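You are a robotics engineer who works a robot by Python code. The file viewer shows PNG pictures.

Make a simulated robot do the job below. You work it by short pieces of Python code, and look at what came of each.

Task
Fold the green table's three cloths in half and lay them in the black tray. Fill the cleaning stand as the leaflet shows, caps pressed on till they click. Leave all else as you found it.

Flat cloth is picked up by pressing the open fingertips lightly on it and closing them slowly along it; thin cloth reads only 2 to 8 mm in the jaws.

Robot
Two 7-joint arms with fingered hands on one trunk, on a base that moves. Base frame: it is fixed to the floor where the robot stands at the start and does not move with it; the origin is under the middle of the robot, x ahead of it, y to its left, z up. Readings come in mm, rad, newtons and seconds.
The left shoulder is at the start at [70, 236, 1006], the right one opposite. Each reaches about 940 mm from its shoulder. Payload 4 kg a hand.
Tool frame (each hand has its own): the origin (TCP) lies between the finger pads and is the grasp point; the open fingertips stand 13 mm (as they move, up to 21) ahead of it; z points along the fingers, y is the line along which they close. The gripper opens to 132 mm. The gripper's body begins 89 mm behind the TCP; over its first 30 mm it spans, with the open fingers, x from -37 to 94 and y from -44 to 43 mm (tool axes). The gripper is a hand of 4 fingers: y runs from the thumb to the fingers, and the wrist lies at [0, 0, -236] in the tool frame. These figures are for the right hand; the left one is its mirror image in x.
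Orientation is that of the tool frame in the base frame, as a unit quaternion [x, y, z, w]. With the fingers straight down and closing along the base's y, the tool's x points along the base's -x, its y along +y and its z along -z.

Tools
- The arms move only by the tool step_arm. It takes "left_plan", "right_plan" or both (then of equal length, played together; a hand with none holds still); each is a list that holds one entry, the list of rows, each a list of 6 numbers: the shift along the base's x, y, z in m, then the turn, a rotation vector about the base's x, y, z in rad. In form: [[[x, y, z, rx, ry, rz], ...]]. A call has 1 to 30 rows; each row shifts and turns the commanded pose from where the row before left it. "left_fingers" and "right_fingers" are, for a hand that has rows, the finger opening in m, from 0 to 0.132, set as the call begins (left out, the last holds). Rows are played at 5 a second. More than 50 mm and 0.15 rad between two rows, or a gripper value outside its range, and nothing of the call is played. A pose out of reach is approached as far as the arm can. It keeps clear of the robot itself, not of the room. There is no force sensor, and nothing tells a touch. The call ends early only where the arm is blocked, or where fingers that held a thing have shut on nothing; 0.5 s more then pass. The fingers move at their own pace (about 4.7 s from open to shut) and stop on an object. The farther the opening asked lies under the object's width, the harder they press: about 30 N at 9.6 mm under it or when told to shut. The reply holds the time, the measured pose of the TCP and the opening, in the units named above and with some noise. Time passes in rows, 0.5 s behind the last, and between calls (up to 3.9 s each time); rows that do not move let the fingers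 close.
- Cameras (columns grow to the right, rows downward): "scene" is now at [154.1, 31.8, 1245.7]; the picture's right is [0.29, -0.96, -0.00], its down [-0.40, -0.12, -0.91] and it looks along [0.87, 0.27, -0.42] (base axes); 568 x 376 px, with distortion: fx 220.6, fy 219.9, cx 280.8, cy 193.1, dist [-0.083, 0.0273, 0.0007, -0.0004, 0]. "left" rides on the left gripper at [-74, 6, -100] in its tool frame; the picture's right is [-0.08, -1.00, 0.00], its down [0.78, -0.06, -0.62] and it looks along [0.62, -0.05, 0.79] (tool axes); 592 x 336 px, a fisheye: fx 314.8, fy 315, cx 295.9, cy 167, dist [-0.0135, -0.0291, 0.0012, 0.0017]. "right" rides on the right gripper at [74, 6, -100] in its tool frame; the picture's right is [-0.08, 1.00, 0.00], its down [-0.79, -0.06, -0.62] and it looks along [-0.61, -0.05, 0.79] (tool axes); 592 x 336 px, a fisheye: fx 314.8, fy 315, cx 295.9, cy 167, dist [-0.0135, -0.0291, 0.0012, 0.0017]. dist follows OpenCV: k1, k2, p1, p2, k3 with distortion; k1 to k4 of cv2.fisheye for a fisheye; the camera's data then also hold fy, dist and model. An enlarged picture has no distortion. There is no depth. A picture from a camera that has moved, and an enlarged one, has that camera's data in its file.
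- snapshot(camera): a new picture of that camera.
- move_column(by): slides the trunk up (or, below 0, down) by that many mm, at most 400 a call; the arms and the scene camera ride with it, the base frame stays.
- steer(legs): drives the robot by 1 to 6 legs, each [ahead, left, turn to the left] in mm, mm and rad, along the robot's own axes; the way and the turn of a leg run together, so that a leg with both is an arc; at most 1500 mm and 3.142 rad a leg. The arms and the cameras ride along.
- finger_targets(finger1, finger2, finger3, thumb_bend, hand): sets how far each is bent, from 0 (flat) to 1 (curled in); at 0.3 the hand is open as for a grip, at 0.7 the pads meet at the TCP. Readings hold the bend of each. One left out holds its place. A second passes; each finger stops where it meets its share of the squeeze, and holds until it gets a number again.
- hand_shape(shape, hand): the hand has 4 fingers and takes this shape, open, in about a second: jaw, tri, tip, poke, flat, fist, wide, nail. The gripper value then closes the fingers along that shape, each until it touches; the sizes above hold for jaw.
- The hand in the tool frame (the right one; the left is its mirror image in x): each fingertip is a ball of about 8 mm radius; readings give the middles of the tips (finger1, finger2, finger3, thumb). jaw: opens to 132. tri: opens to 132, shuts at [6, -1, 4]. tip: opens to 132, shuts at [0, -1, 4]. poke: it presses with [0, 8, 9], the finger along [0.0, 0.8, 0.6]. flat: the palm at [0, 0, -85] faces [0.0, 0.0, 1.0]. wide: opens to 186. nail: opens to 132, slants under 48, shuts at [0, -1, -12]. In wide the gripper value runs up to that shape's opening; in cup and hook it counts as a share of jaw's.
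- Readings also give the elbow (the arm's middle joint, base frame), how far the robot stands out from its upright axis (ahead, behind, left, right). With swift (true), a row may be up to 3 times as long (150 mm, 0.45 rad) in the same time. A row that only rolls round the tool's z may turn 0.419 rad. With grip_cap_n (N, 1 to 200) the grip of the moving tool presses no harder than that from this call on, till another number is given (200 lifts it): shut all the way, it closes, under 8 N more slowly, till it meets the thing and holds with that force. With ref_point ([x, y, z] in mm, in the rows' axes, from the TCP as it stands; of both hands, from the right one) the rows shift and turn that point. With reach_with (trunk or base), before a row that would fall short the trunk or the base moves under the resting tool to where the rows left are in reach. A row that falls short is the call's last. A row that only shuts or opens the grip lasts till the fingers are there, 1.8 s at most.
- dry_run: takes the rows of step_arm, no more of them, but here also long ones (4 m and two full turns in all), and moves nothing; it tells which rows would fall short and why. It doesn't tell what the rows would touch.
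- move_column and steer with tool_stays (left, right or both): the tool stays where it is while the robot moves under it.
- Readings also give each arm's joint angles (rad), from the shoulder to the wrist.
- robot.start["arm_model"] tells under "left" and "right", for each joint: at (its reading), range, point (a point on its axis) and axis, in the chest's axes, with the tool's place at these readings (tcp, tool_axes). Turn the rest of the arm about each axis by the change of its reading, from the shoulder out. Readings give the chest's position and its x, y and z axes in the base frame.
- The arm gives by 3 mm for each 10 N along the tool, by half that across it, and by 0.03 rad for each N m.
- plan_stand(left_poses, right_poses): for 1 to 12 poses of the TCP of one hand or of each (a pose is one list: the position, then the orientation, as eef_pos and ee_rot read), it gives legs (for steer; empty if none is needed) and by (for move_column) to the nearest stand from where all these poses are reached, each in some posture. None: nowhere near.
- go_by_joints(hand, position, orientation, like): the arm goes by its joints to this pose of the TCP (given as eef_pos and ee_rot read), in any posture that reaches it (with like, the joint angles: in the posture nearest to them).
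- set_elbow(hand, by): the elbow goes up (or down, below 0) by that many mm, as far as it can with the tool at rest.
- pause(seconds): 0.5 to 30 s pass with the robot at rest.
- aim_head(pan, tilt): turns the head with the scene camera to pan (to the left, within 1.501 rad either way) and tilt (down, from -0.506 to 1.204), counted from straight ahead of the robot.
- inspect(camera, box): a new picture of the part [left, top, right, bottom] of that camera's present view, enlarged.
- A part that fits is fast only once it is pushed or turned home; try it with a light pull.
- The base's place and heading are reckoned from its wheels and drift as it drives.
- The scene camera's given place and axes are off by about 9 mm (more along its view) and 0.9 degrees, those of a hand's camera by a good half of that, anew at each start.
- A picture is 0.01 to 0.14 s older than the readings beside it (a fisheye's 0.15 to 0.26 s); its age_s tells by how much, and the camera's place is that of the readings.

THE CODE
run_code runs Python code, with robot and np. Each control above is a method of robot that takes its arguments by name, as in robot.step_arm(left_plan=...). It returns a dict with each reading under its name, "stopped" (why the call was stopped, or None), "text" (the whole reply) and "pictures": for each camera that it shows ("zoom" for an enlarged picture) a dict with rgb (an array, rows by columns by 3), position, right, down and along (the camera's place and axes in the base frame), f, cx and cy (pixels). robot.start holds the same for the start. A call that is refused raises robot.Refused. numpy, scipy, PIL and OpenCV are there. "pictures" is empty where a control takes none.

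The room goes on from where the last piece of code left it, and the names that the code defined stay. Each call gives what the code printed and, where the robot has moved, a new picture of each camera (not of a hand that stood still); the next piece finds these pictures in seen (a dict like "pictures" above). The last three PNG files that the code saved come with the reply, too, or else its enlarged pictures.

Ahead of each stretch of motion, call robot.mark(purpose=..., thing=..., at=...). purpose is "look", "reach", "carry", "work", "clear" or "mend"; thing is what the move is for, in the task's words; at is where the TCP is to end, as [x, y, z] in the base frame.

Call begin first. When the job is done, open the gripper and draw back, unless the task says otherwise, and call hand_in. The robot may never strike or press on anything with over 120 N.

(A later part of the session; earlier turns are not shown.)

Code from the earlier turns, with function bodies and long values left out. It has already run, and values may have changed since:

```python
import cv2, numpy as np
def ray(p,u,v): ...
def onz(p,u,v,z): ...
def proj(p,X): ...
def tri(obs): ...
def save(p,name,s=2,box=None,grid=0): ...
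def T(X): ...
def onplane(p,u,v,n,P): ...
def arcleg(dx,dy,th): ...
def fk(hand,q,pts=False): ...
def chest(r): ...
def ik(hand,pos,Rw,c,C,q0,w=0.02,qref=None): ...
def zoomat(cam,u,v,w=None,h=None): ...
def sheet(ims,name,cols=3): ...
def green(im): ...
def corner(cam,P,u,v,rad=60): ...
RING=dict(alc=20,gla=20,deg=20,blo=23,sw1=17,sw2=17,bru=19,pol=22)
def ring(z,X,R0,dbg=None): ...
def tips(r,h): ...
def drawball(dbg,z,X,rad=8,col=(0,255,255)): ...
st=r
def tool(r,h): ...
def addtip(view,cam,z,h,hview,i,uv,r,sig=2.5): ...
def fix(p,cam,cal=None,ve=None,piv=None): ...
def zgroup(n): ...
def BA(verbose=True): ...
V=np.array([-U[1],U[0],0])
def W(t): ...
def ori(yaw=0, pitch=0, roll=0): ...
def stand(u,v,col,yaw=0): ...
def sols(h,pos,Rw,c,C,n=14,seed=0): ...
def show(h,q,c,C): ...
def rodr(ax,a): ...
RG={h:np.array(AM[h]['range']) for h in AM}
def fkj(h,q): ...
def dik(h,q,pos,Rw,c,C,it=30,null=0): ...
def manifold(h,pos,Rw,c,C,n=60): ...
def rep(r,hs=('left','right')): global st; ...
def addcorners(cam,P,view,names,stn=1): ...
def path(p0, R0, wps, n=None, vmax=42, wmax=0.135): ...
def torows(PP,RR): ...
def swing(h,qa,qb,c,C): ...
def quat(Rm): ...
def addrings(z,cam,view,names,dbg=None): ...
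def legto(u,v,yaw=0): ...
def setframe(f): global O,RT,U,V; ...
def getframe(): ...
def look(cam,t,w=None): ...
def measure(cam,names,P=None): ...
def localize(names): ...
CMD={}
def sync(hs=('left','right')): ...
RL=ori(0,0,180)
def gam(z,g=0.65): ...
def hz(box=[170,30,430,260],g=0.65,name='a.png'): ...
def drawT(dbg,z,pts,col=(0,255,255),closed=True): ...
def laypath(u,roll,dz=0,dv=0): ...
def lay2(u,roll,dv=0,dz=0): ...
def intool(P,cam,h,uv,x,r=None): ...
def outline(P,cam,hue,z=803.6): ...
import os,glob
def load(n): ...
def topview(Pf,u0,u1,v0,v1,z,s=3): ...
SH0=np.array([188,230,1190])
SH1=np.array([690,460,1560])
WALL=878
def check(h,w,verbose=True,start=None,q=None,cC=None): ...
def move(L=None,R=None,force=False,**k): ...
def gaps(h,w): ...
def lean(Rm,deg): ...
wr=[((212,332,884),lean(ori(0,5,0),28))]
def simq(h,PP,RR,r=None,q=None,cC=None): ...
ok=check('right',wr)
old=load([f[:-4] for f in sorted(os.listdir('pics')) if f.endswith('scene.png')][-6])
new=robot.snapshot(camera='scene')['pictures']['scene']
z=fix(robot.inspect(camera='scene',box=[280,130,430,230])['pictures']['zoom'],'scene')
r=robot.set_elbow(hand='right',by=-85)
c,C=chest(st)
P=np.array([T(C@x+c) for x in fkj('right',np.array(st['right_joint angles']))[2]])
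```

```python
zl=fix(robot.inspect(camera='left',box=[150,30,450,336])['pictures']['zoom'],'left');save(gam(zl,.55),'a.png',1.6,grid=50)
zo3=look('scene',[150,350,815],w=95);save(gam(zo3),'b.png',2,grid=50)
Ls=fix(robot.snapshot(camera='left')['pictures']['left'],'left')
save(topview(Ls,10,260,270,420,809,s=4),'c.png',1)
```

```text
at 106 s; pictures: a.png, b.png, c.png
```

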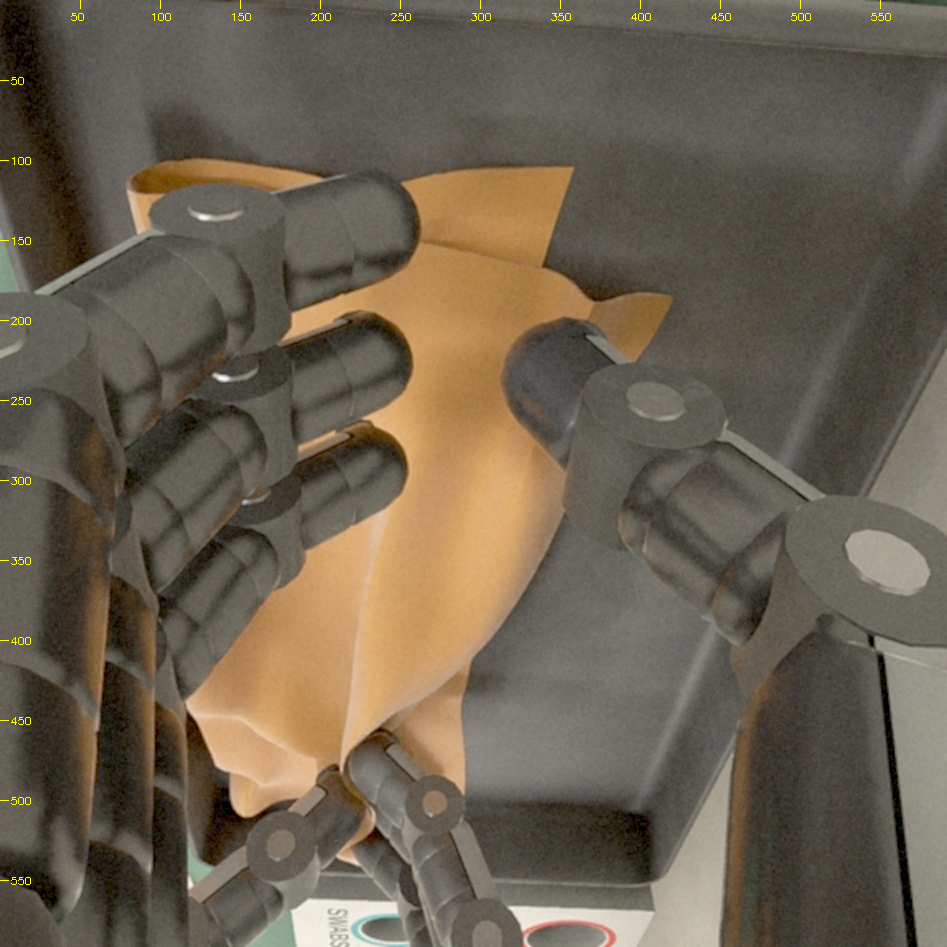

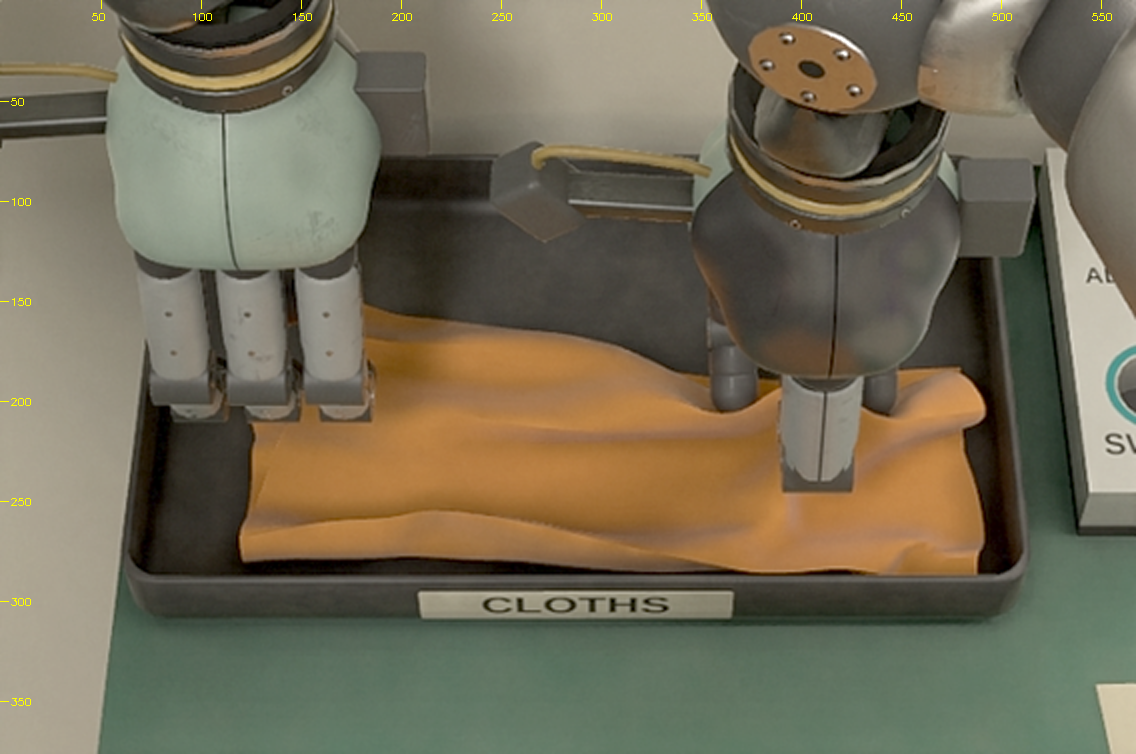

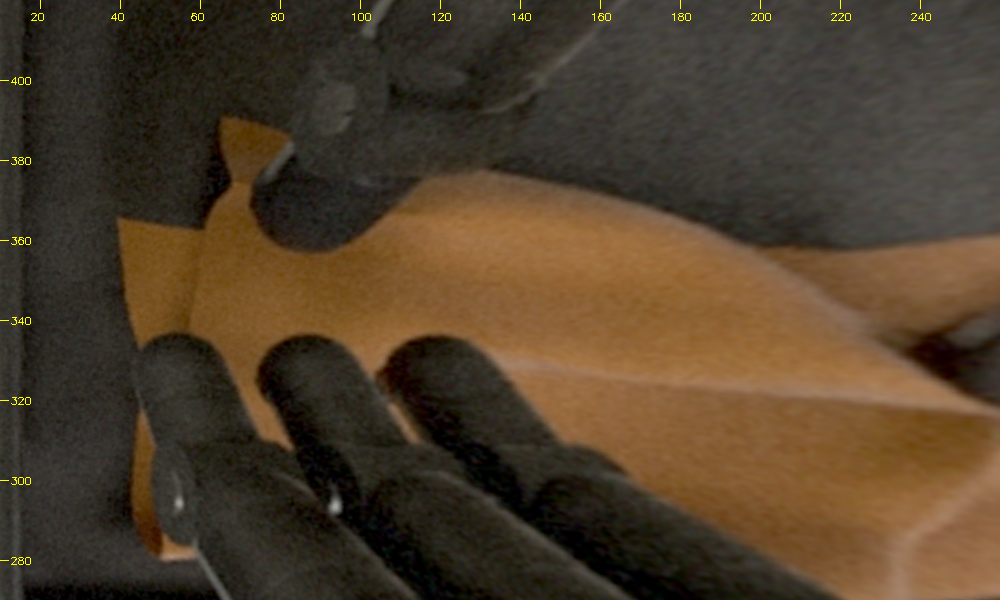

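```python
def check(h,w,verbose=True,start=None,q=None,cC=None,mmin=0.15):
    PP,RR=path(*(start or CMD[h]),[(W(t),Rm) for t,Rm in w],vmax=20,wmax=.08);c,C=cC or chest(st);out=simq(h,PP,RR,q=q,cC=(c,C));worst=1e9;wall=0;lo,hi=RG[h].T
    for (q,e),p in zip(out,PP):
        P=np.array([T(C@x+c) for x in fkj(h,q)[2]]);pts=np.r_[np.linspace(P[3],P[4],8),np.linspace(P[4],P[5],3),P[6:7]]
        worst=min(worst,np.linalg.norm(np.maximum(0,np.maximum(SH0-pts,pts-SH1)),axis=1).min());wall=max(wall,pts[:,0].max())
    q,e=out[-1];err=max(e for q,e in out);M=np.array([np.minimum(q-lo,hi-q) for q,e in out]);mg=M.min();ok=worst>64 and WALL-wall>62 and err<2 and mg>mmin
    if verbose or not ok: print(h,'OK' if ok else 'BAD','shelf gap %.0f, wall gap %.0f, err %.1f, margin %.2f (j%d)'%(worst,WALL-wall,err,mg,M.min(0).argmin()+1),'end',show(h,q,c,C))
    return ok
wr=[((224,326,866),ori(0,20,0)),((222,332,892),ori(0,42,0))]
check('right',wr)
robot.mark(purpose='mend',thing='orange cloth',at=W([222,332,892]).tolist())
r=move(R=wr)
zl=fix(robot.inspect(camera='left',box=[150,30,450,336])['pictures']['zoom'],'left');save(gam(zl,.55),'a.png',1.6,grid=50)
zo3=look('scene',[150,350,815],w=95);save(gam(zo3),'b.png',2,grid=50)
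```

```text
right OK shelf gap 92, wall gap 344, err 0.0, margin 0.32 (j2) end [ 0.66  0.46 -1.29  1.66 -0.15 -1.19  1.46] marg 0.82 elbow [ 534.    9. 1136.] j5 [ 294.  148. 1084.]
t 107.9 stopped None base [ 172.9 -270.8] -0.2 chest z 1385.8
  right [221.8 331.9 891.2] z [ 0.     0.67  -0.742] y [0.001 0.742 0.67 ] w 0.0 bend [0.72, 0.68, 0.72, 0.71] q [ 0.66  0.46 -1.3   1.67 -0.12 -1.2   1.44] elbow [ 535.    6. 1135.]
   off cmd right [-0.2 -0.1 -0.8] rot [ 0.07  0.02 -0.03] [[22.8, 4.8, 3.9], [0.3, 10.8, 6.9], [-22.6, 2.9, 4.1], [0.3, -6.1, 2.1]]
at 108 s; pictures: scene, right, a.png, b.png
```

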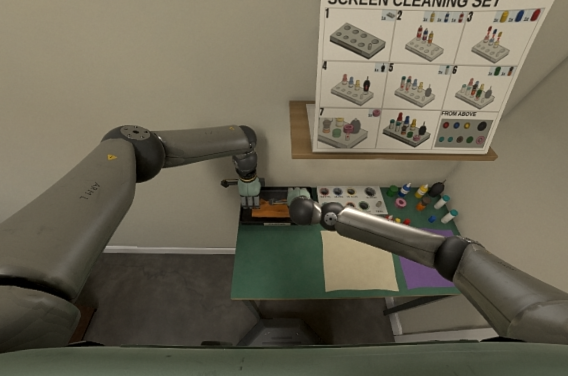

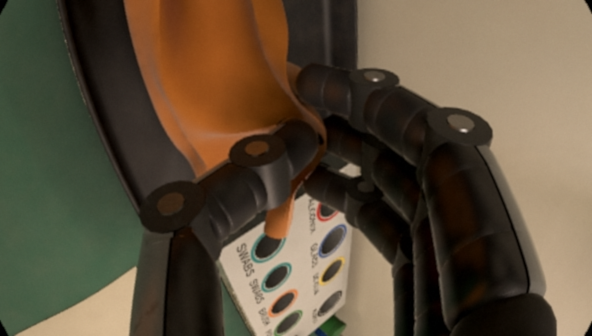

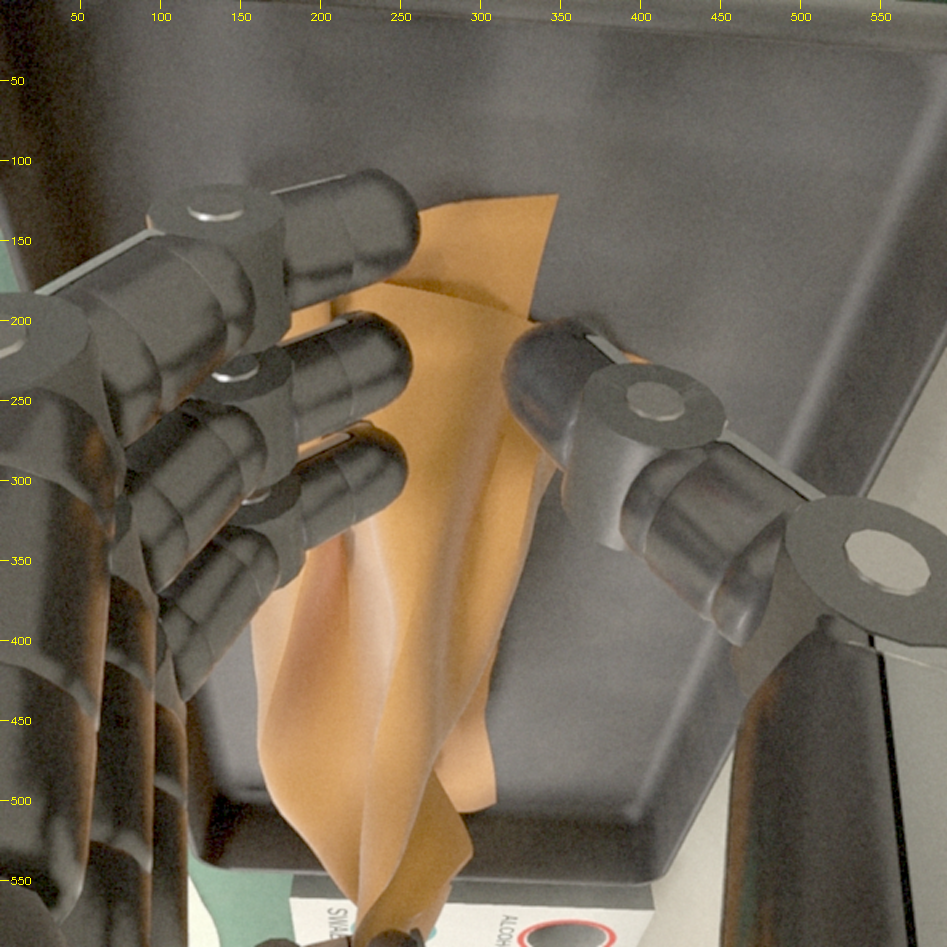

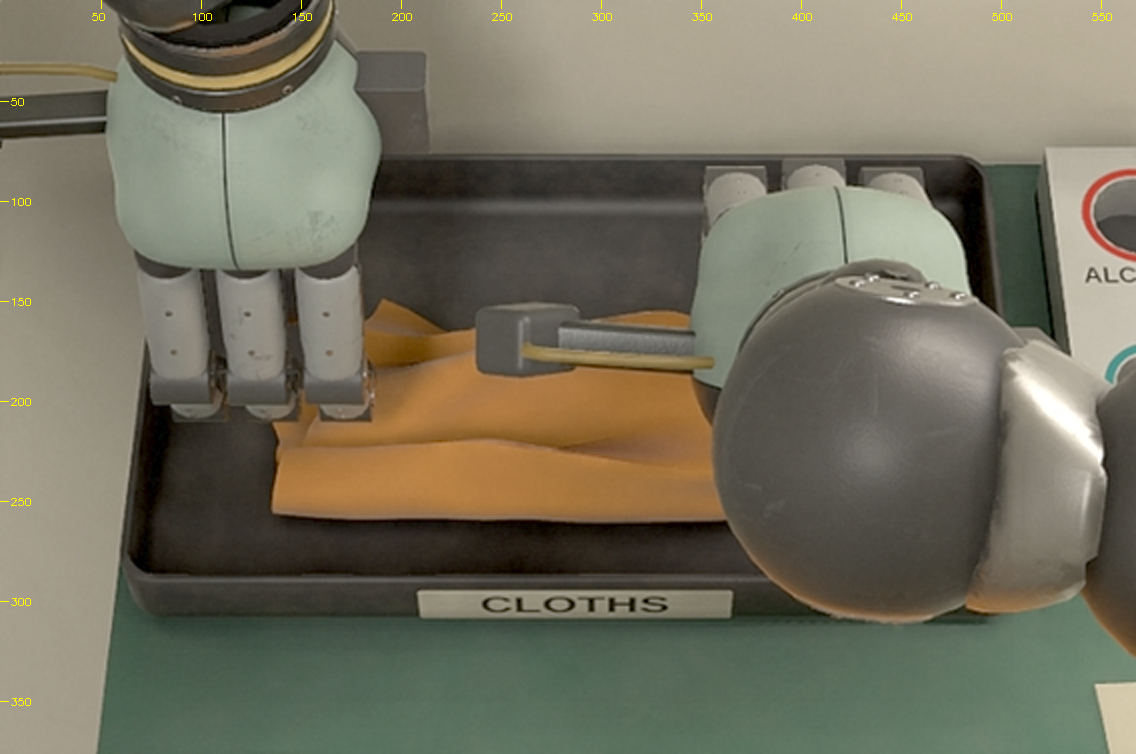

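```python
zs2=fix(robot.inspect(camera='scene',box=[250,195,290,222])['pictures']['zoom'],'scene')
im=np.ascontiguousarray(gam(zo3,.6));iml=np.ascontiguousarray(gam(zl,.55))
for p in [(190,184),(212,176),(235,165),(300,158),(340,156),(192,150),(220,166)]:
    o_,d_=ray(zo3,*p);Q=np.array([o_+d_*(z-o_[2])/d_[2] for z in (810,820,830,840,850,860,870)]);print(p,[T(q).round().tolist() for q in Q[::2]])
    uv=proj(zl,Q)
    for k,q in enumerate(uv): cv2.circle(iml,(int(q[0]),int(q[1])),2,[(255,0,0),(0,255,0),(0,0,255),(0,255,255),(255,0,255),(255,255,255),(0,0,0)][k],-1)
    cv2.polylines(iml,[uv.astype(np.int32)],False,(255,255,0),1)
save(iml,'a.png',1.8);save(gam(zo3,.6),'b.png',4,box=[120,130,370,270],grid=20)
zr=fix(robot.inspect(camera='right',box=[120,0,400,260])['pictures']['zoom'],'right');save(gam(zr),'c.png',1.4)
```

```text
(190, 184) [[83.0, 359.0, 810.0], [85.0, 346.0, 830.0], [87.0, 334.0, 850.0], [89.0, 321.0, 870.0]]
(212, 176) [[98.0, 366.0, 810.0], [99.0, 353.0, 830.0], [101.0, 340.0, 850.0], [103.0, 327.0, 870.0]]
(235, 165) [[113.0, 375.0, 810.0], [115.0, 361.0, 830.0], [116.0, 348.0, 850.0], [117.0, 335.0, 870.0]]
(300, 158) [[159.0, 380.0, 810.0], [159.0, 367.0, 830.0], [159.0, 353.0, 850.0], [159.0, 340.0, 870.0]]
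(340, 156) [[186.0, 382.0, 810.0], [186.0, 368.0, 830.0], [185.0, 355.0, 850.0], [184.0, 342.0, 870.0]]
(192, 150) [[83.0, 387.0, 810.0], [85.0, 374.0, 830.0], [87.0, 360.0, 850.0], [89.0, 347.0, 870.0]]
(220, 166) [[103.0, 374.0, 810.0], [105.0, 361.0, 830.0], [106.0, 347.0, 850.0], [108.0, 334.0, 870.0]]
at 108 s; pictures: a.png, b.png, c.png
```

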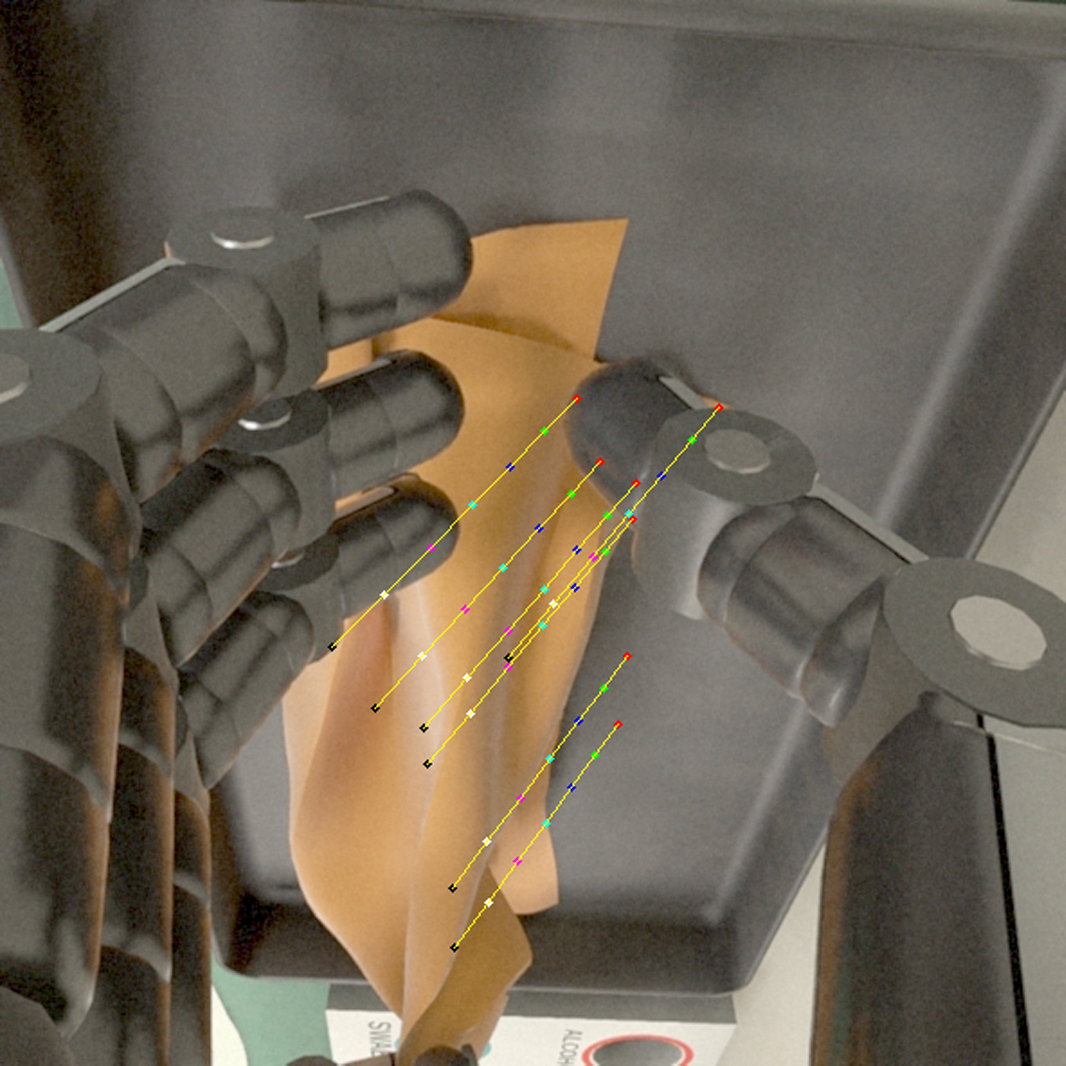

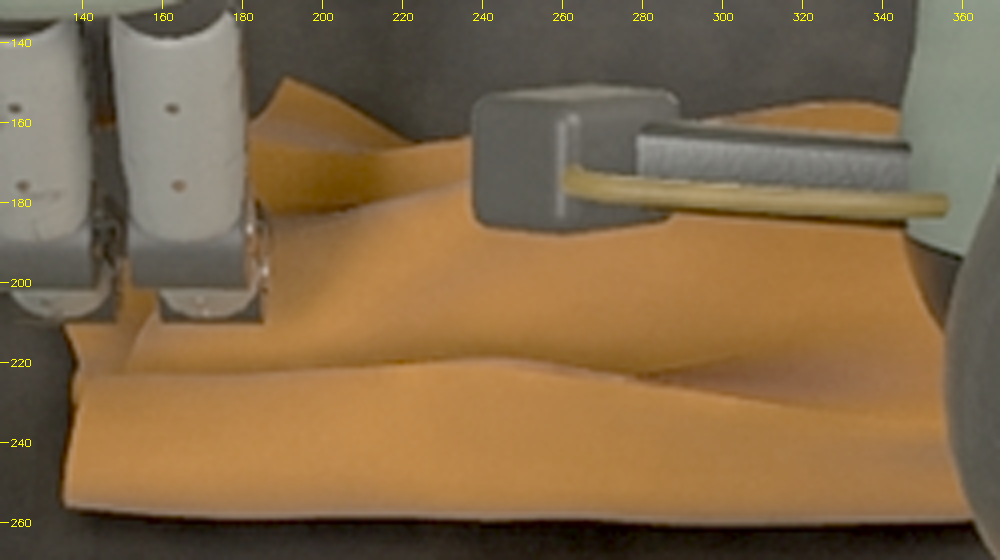

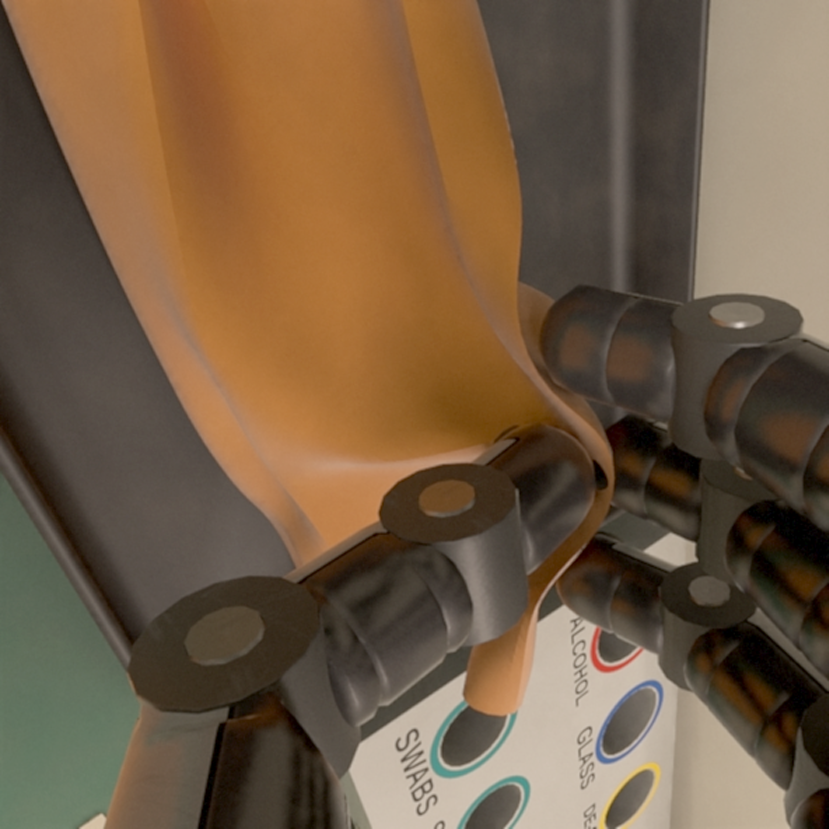

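```python
RLb=ori(0,-3,180)
wl=[((75,356,853),RL),((112,358,850),RLb),((120,358,829),RLb)]
check('left',wl);move(L=wl,dry=True)
robot.mark(purpose='mend',thing='orange cloth',at=W([120,358,829]).tolist())
r=move(L=wl,lf=38,vmax=16)
zl=fix(robot.inspect(camera='left',box=[150,30,450,336])['pictures']['zoom'],'left');save(gam(zl,.55),'a.png',1.6,grid=50)
zr=fix(robot.inspect(camera='right',box=[120,0,400,260])['pictures']['zoom'],'right');save(gam(zr),'c.png',1.4)
```

```text
left BAD shelf gap 62, wall gap 731, err 0.1, margin 0.10 (j3) end [ 1.26 -0.24 -2.46  0.36 -0.93  0.62 -0.64] marg 0.10 elbow [  39.  112. 1261.] j5 [ 147.  337. 1131.]
3 rows every row is in reach
left fingertips at the last pose, as now bent (base frame): [[587.0, 392.0, 824.0], [610.0, 389.0, 824.0], [632.0, 386.0, 824.0], [614.0, 419.0, 824.0]]
left BAD shelf gap 62, wall gap 731, err 0.1, margin 0.10 (j3) end [ 1.26 -0.24 -2.46  0.36 -0.93  0.62 -0.64] marg 0.10 elbow [  39.  112. 1261.] j5 [ 147.  337. 1131.]
Traceback (most recent call last):
  File "code76", line 6, in <module>
    r=move(L=wl,lf=38,vmax=16)
  File "code55", line 17, in move
    if w is not None and not k.get('dry') and not force: assert check(h,w,False),'clearance check failed'
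                                                                ~~~~~^^^^^^^^^^^
AssertionError: clearance check failed
at 108 s; pictures: scene
```

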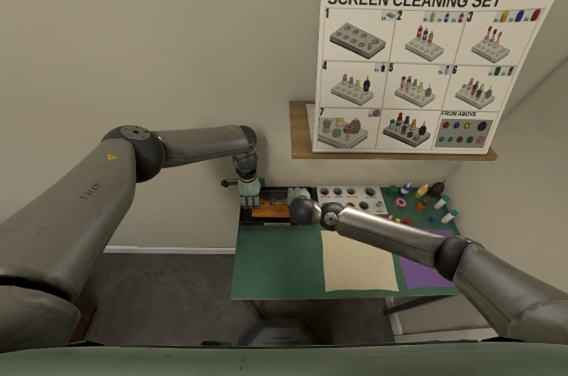

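```python
RLb=lean(ori(0,3,180),-8)
wl=[((75,355,853),lean(ori(0,3,180),-4)),((112,357,850),RLb),((122,357,828),RLb)]
check('left',wl)
robot.mark(purpose='mend',thing='orange cloth',at=W([122,357,828]).tolist())
r=move(L=wl,lf=38,vmax=16)
zl=fix(robot.inspect(camera='left',box=[150,30,450,336])['pictures']['zoom'],'left');save(gam(zl,.55),'a.png',1.6,grid=50)
zr=fix(robot.inspect(camera='right',box=[120,0,400,260])['pictures']['zoom'],'right');save(gam(zr),'c.png',1.4)
```

```text
left OK shelf gap 112, wall gap 781, err 0.1, margin 0.41 (j5) end [ 1.29  0.07 -2.01  0.8  -0.91  0.15 -0.73] marg 0.47 elbow [ -60.  134. 1276.] j5 [  86.  332. 1139.]
t 110.6 stopped None base [ 172.9 -270.8] -0.2 chest z 1385.8
  left [120.5 357.3 827.7] z [ 0.14   0.056 -0.989] y [ 0.008 -0.998 -0.055] w 37.4 bend [0.58, 0.58, 0.58, 0.59] q [ 1.29  0.09 -1.99  0.83 -0.91  0.13 -0.73] elbow [ -67.  132. 1277.]
   off cmd left [-1.5  0.3 -0.3] rot [ 0.19 -0.06  0.03] [[-23.1, 27.2, 5.5], [0.2, 26.2, 4.9], [23.1, 26.9, 5.3], [0.2, -28.4, 4.9]]
at 111 s; pictures: scene, left, a.png, c.png
```

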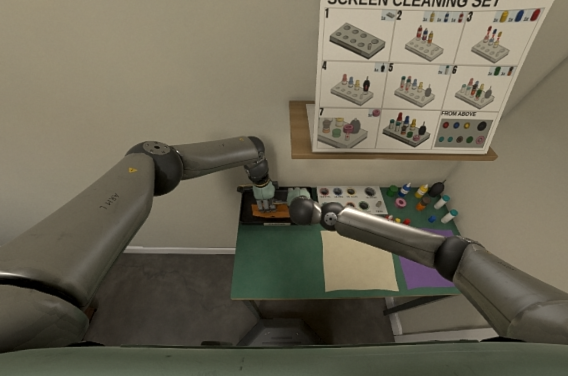

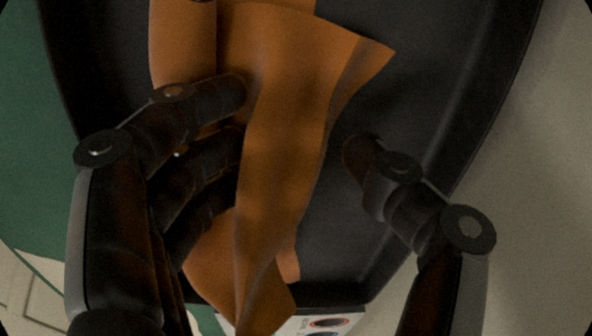

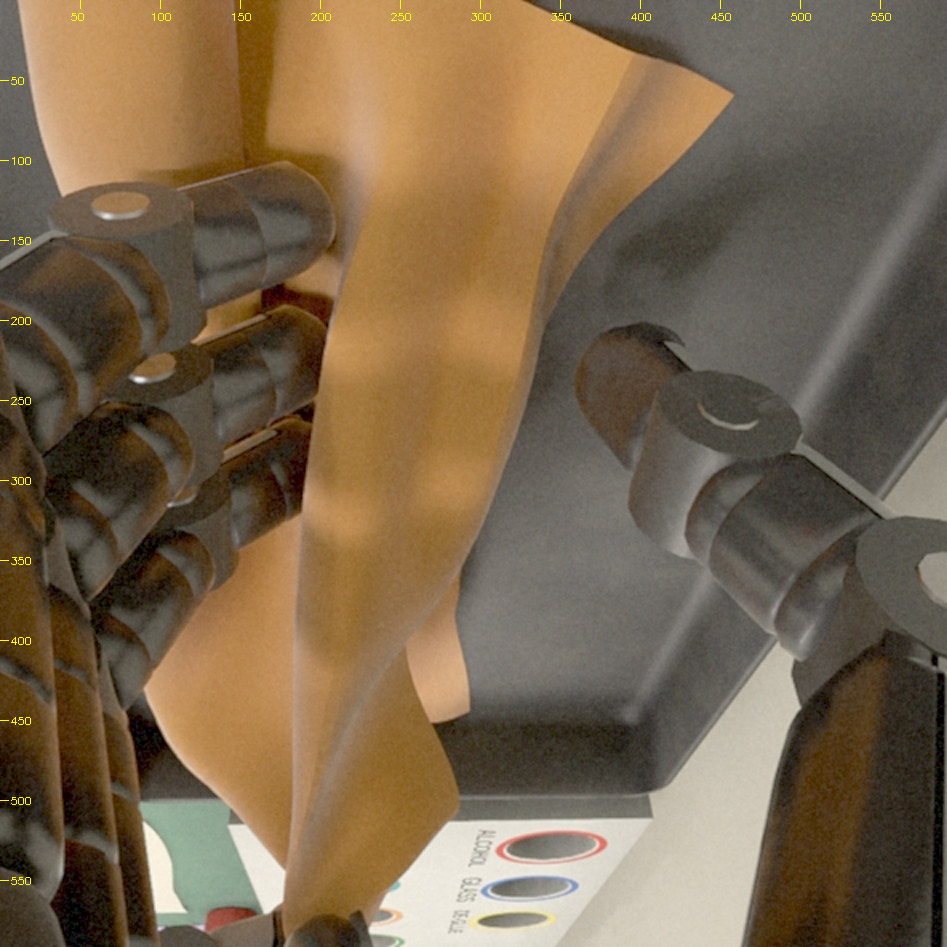

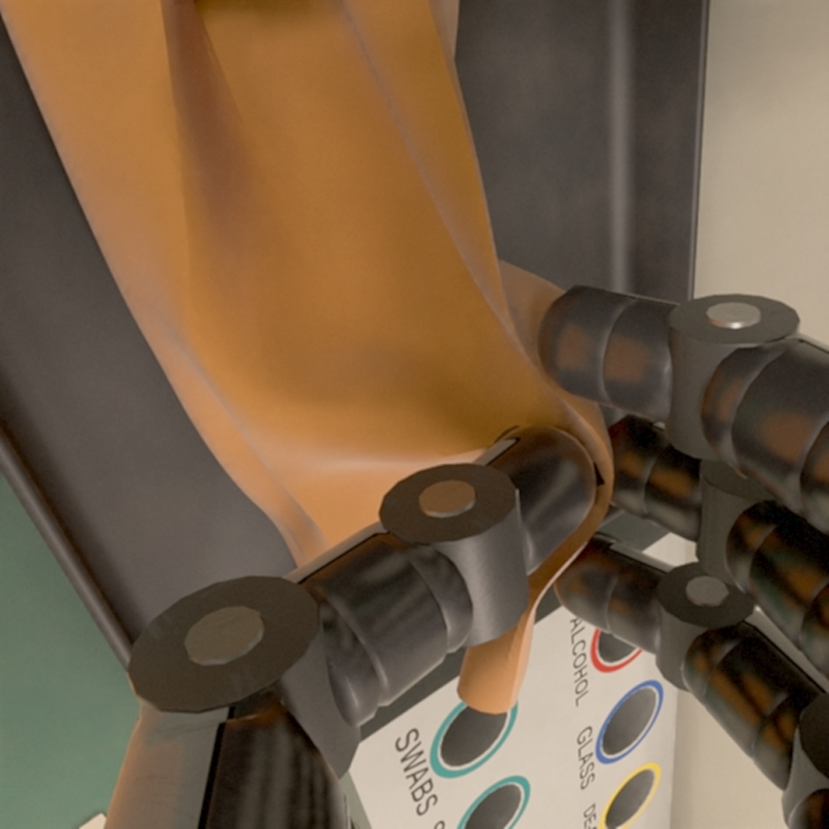

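```python
robot.mark(purpose='mend',thing='orange cloth',at=W([122,348,828]).tolist())
r=move(L=[((122,348,828),RLb)],n=6,post=4,lf=0,cap=7)
zl=fix(robot.inspect(camera='left',box=[150,0,450,336])['pictures']['zoom'],'left');save(gam(zl,.55),'a.png',1.6,grid=50)
```

```text
t 113.1 stopped None base [ 172.8 -270.7] -0.2 chest z 1385.8
  left [121.  347.9 827.8] z [ 0.14   0.056 -0.989] y [ 0.008 -0.998 -0.055] w 0.0 bend [0.73, 0.66, 0.73, 0.7] q [ 1.29  0.12 -1.98  0.9  -0.91  0.09 -0.71] elbow [ -78.  132. 1278.]
   off cmd left [-1.  -0.1 -0.2] rot [ 0.19 -0.06  0.03] [[-22.6, -1.9, 4.7], [-0.7, 13.5, 6.4], [22.7, -0.3, 3.4], [-0.4, -5.3, 5.4]]
at 114 s; pictures: scene, left, a.png
```

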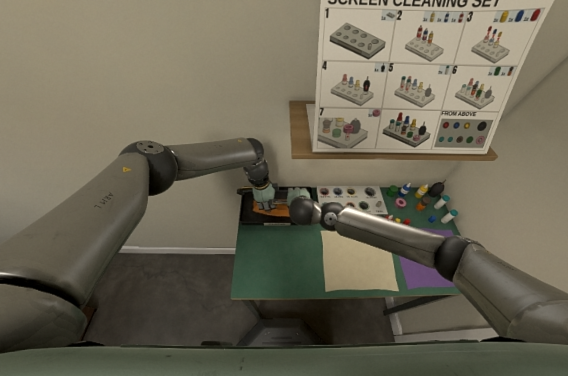

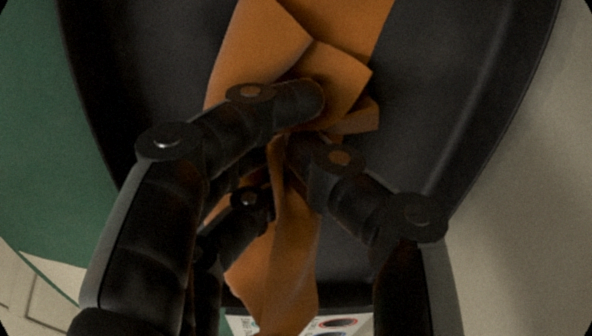

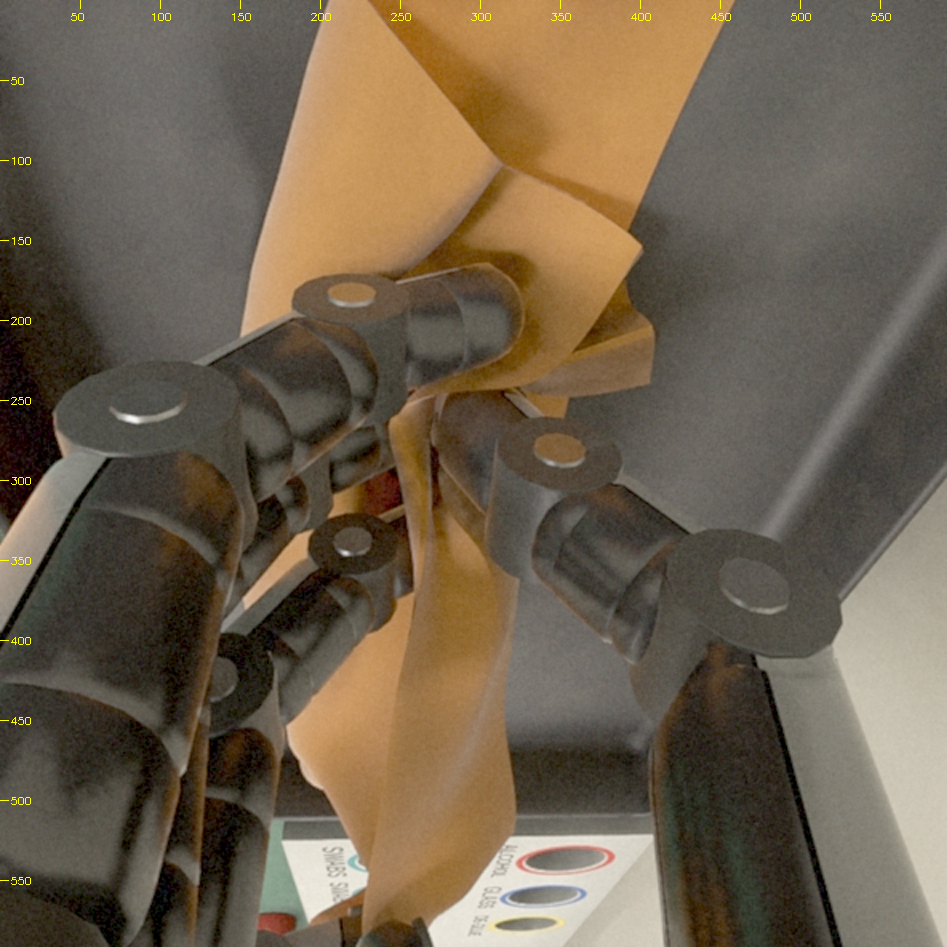

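```python
def LL(p,l=-22): return lean(ori(0,p,180),l)
def RP(p): return ori(0,p,0)
upL=[((110,335,880),LL(14,-18)),((101,300,945),LL(32)),((99,215,1005),LL(42)),((99,85,1005),LL(42))]
upR=[((219,325,908),RP(42)),((216,297,948),RP(42)),((214,212,1005),RP(42)),((214,82,1005),RP(42))]
check('left',upL);check('right',upR);move(L=upL,R=upR,dry=True)
c,C=stand(185,-335,380)
dnL=[((99,40,972),LL(40)),((99,105,895),LL(28)),((99,165,845),LL(14)),((99,198,831),LL(6))];dnR=[((214,37,972),RP(40)),((214,102,895),RP(28)),((214,162,843),RP(14)),((214,195,824),RP(4))]
for h,up,dn in (('left',upL,dnL),('right',upR,dnR)):
    PP,RR=path(*CMD[h],[(W(t),Rm) for t,Rm in up],vmax=20,wmax=.08);q=simq(h,PP,RR)[-1][0]
    check(h,dn,start=(PP[-1]-65*V,RR[-1].as_matrix()),q=q,cC=stand(173,-335,380))
```

```text
left BAD shelf gap 116, wall gap 781, err 12.0, margin 0.00 (j4) end [ 0.1   0.62 -1.46  2.51  1.47 -1.02 -3.  ] marg 0.00 elbow [-242. -164. 1088.] j5 [  33. -149. 1148.]
right BAD shelf gap 112, wall gap 312, err 0.1, margin 0.09 (j4) end [ 0.58  0.55 -1.5   2.42 -0.4  -1.89  1.89] marg 0.09 elbow [ 561.  -26. 1124.] j5 [ 285.  -43. 1178.]
11 rows left hand would fall short: row 10 (row 10: joint 3, 5 at its end (1 is at the shoulder); short by 26.0 mm and 0.0 rad; the last pose is in reach with the trunk moved by 50.0 mm; with reach_with the robot looks for a place from which the rows are in reach)
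left fingertips at the last pose, as now bent (base frame): [[535.0, 142.0, 994.0], [559.0, 130.0, 991.0], [577.0, 135.0, 1010.0], [556.0, 142.0, 1003.0]]
right fingertips at the last pose, as now bent (base frame): [[647.0, 127.0, 1004.0], [671.0, 131.0, 1007.0], [693.0, 121.0, 1004.0], [669.0, 116.0, 1000.0]]
left BAD shelf gap 233, wall gap 829, err 7.0, margin 0.00 (j4) end [ 0.74  0.52 -1.1   1.38 -1.06 -0.4  -1.09] marg 0.41 elbow [-209.  -40. 1164.] j5 [ -42.  180. 1107.]
right BAD shelf gap 140, wall gap 308, err 0.1, margin 0.10 (j4) end [ 0.28 -0.09 -0.35  1.36 -0.44 -1.59  0.8 ] marg 0.32 elbow [ 369. -140. 1063.] j5 [ 270.  124. 1055.]
at 115 s; pictures: scene
```

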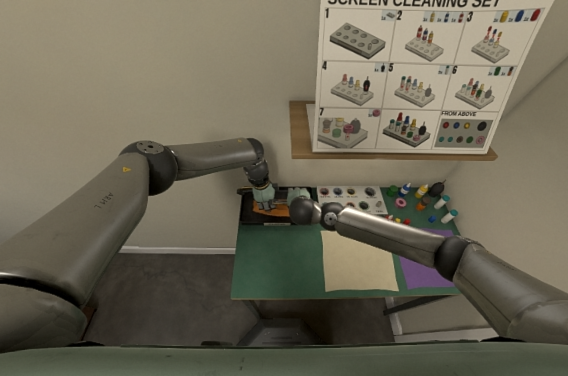

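```python
upL=[((110,335,880),LL(14,-18)),((101,305,945),LL(28)),((99,245,1000),LL(34))]
upR=[((219,325,908),RP(42)),((216,302,948),RP(40)),((214,242,1000),RP(36))]
check('left',upL);check('right',upR)
for back in (90,130):
  dnL=[((99,45,985),LL(34)),((99,42,972),LL(33)),((99,105,895),LL(24)),((99,165,845),LL(12)),((99,198,831),LL(6))];dnR=[((214,42,985),RP(36)),((214,39,972),RP(35)),((214,102,895),RP(25)),((214,162,843),RP(12)),((214,195,824),RP(4))]
  for h,up,dn in (('left',upL,dnL),('right',upR,dnR)):
    PP,RR=path(*CMD[h],[(W(t),Rm) for t,Rm in up],vmax=20,wmax=.08);q=simq(h,PP,RR)[-1][0]
    check(h,dn,start=(PP[-1]-back*V,RR[-1].as_matrix()),q=q,cC=stand(173,-271-back,380))
```

```text
left OK shelf gap 116, wall gap 781, err 0.0, margin 0.35 (j4) end [ 1.39  0.78 -1.88  2.17 -0.62 -0.79 -0.47] marg 0.35 elbow [-286.   65. 1329.] j5 [ -25.  124. 1240.]
right OK shelf gap 97, wall gap 343, err 0.1, margin 0.37 (j6) end [ 0.28  0.3  -0.75  2.09 -0.45 -1.64  1.24] marg 0.37 elbow [ 488.  -82. 1067.] j5 [ 288.   86. 1172.]
left BAD shelf gap 227, wall gap 835, err 0.0, margin 0.11 (j4) end [ 1.23  0.49 -1.91  1.36 -0.66 -0.02 -0.72] marg 0.66 elbow [-199.    9. 1271.] j5 [ -19.  166. 1121.]
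right OK shelf gap 140, wall gap 335, err 0.0, margin 0.22 (j4) end [ 0.37 -0.09 -0.32  1.23 -0.58 -1.55  0.92] marg 0.31 elbow [ 368. -135. 1077.] j5 [ 276.  131. 1058.]
left OK shelf gap 223, wall gap 835, err 0.0, margin 0.20 (j4) end [ 1.25  0.4  -1.93  1.18 -0.67  0.1  -0.75] marg 0.64 elbow [-171.  -19. 1272.] j5 [ -13.  160. 1122.]
right OK shelf gap 140, wall gap 347, err 0.1, margin 0.30 (j4) end [ 0.51 -0.1  -0.33  1.04 -0.57 -1.47  0.9 ] marg 0.30 elbow [ 365. -135. 1101.] j5 [ 275.  130. 1064.]
at 115 s; pictures: none, as the robot has not moved
```

```python
upL=[((110,335,880),LL(12,-22)),((101,305,945),LL(26,-29)),((99,245,1000),LL(33,-30))]
check('left',upL);check('right',upR);move(L=upL,R=upR,dry=True)
robot.mark(purpose='mend',thing='orange cloth',at=W([214,242,1000]).tolist())
r=move(L=upL,R=upR,vmax=28)
zo3=look('scene',[156,240,900],w=130);save(gam(zo3),'b.png',2,grid=50)
```

```text
left OK shelf gap 116, wall gap 781, err 0.0, margin 0.35 (j4) end [ 1.3   0.89 -1.85  2.16 -0.41 -0.68 -0.64] marg 0.35 elbow [-315.   34. 1314.] j5 [ -62.  116. 1220.]
right OK shelf gap 97, wall gap 343, err 0.1, margin 0.37 (j6) end [ 0.28  0.3  -0.75  2.09 -0.45 -1.64  1.24] marg 0.37 elbow [ 488.  -82. 1067.] j5 [ 288.   86. 1172.]
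8 rows every row is in reach
left fingertips at the last pose, as now bent (base frame): [[558.0, 300.0, 986.0], [581.0, 286.0, 988.0], [597.0, 293.0, 1008.0], [577.0, 300.0, 998.0]]
right fingertips at the last pose, as now bent (base frame): [[669.0, 285.0, 999.0], [693.0, 289.0, 1000.0], [714.0, 279.0, 999.0], [690.0, 274.0, 995.0]]
t 117.2 stopped None base [ 172.9 -270.8] -0.2 chest z 1384.9
  left [  97.2  244.1 1000.4] z [ 0.413  0.548 -0.727] y [ 0.273 -0.836 -0.475] w 0.0 bend [0.74, 0.66, 0.72, 0.7] q [ 1.31  0.89 -1.85  2.18 -0.42 -0.7  -0.63] elbow [-316.   32. 1314.]
  right [ 213.   241.9 1000.1] z [ 0.001  0.589 -0.808] y [0.002 0.808 0.589] w 0.0 bend [0.71, 0.68, 0.72, 0.72] q [ 0.29  0.31 -0.77  2.1  -0.4  -1.64  1.22] elbow [ 491.  -83. 1068.]
   off cmd left [-1.8 -0.9  0.4] rot [0.14 0.32 0.24] [[-23.2, -1.8, 4.5], [-0.2, 13.9, 7.0], [22.5, 3.1, 6.4], [-0.4, -4.2, 4.1]]
   off cmd right [-1.  -0.1  0.1] rot [ 0.07  0.02 -0.12] [[24.2, 4.5, 4.3], [0.9, 11.0, 5.9], [-22.6, 2.9, 4.1], [0.1, -5.4, 1.2]]
at 118 s; pictures: scene, right, left, b.png
```

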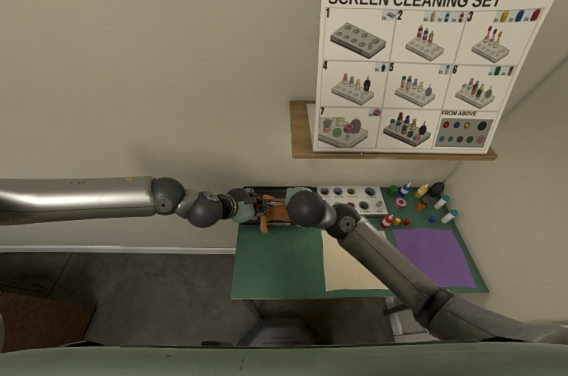

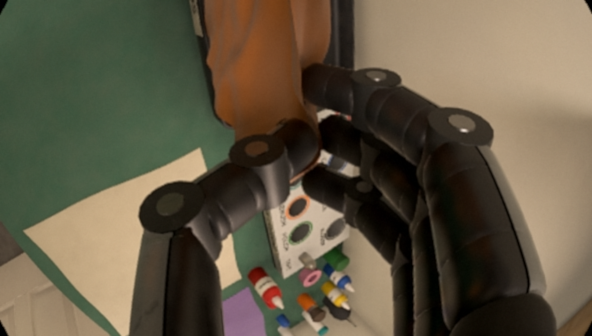

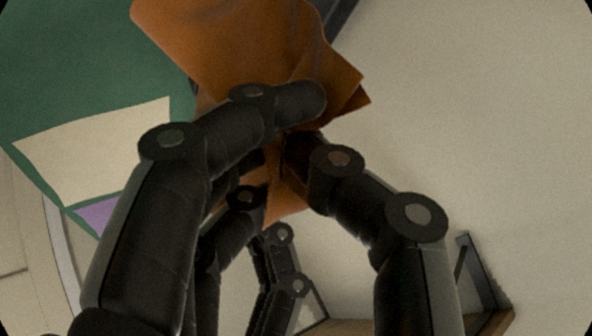

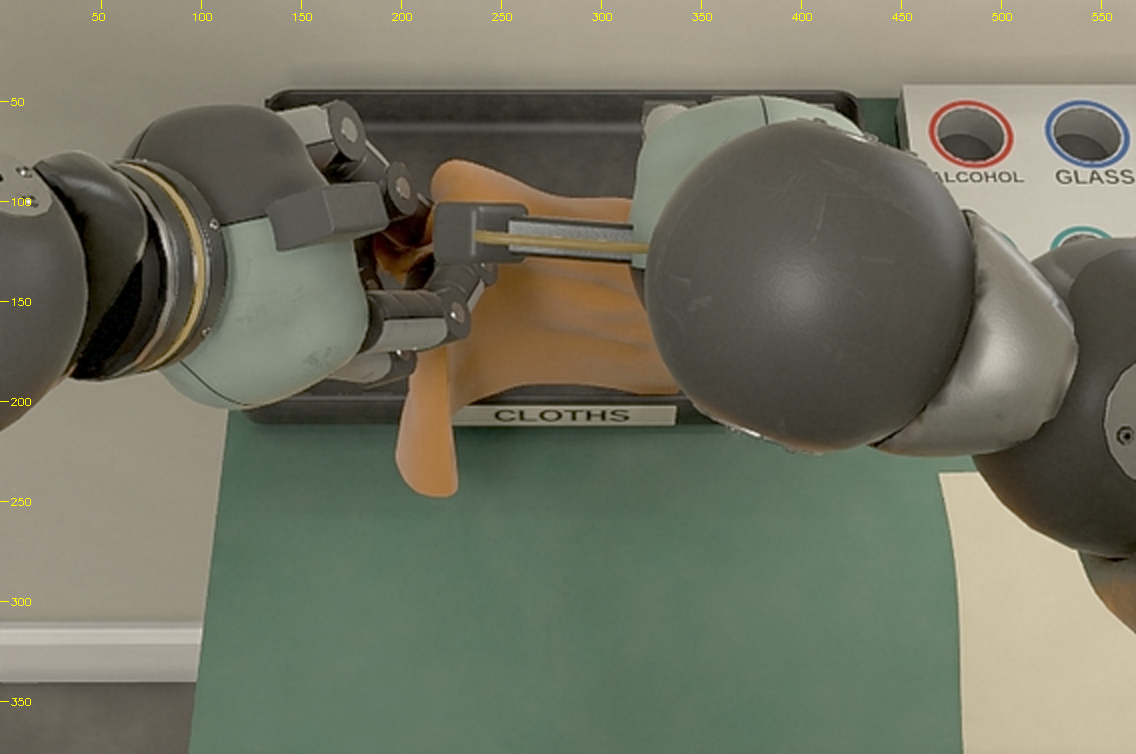

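```python
robot.mark(purpose='mend',thing='orange cloth',at=W([214,117,1000]).tolist())
r=robot.steer(legs=[legto(173,-396)]);rep(r);sync()
d_=localize(list(RING)+['w_nl','p_fr','p_nr','p_fl']);rep(st)
zo3=look('scene',[156,120,900],w=130);save(gam(zo3),'b.png',2,grid=50)
hz([0,0,592,336],name='a.png')
```

```text
t 120.3 stopped None base [ 168.7 -388.7] 0.4 chest z 1384.9
  left [  94.5  120.7 1000.8] z [ 0.413  0.551 -0.726] y [ 0.278 -0.835 -0.475] w 0.0 bend [0.74, 0.66, 0.72, 0.7] q [ 1.31  0.89 -1.85  2.17 -0.42 -0.7  -0.63] elbow [-317.  -93. 1314.]
  right [ 210.1  118.6 1000.5] z [-0.003  0.589 -0.808] y [-0.003  0.808  0.589] w 0.0 bend [0.71, 0.68, 0.72, 0.72] q [ 0.29  0.31 -0.77  2.1  -0.4  -1.64  1.22] elbow [ 491. -204. 1068.]
frame change [-0.456  1.225] -0.0840650797703866 {'alc': [0.5, -0.1], 'gla': [0.2, -0.1], 'deg': [0.0, -0.2], 'blo': [-0.4, -0.3], 'sw1': [0.5, -0.1], 'sw2': [0.3, -0.0], 'bru': [0.0, -0.2], 'pol': [-0.2, -0.2], 'w_nl': [1.3, 1.5], 'p_fr': [-1.6, -0.1], 'p_nr': [-1.1, 1.1], 'p_fl': [-0.0, -0.3]}
t 120.3 stopped None base [ 169.9 -389.6] 0.5 chest z 1384.9
  left [  94.9  119.7 1000.8] z [ 0.412  0.551 -0.726] y [ 0.279 -0.834 -0.475] w 0.0 bend [0.74, 0.66, 0.72, 0.7] q [ 1.31  0.89 -1.85  2.17 -0.42 -0.7  -0.63] elbow [-317.  -95. 1314.]
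  right [ 210.5  117.8 1000.5] z [-0.004  0.589 -0.808] y [-0.004  0.808  0.589] w 0.0 bend [0.71, 0.68, 0.72, 0.72] q [ 0.29  0.31 -0.77  2.1  -0.4  -1.64  1.22] elbow [ 492. -204. 1068.]
at 123 s; pictures: scene, right, left, b.png, a.png
```

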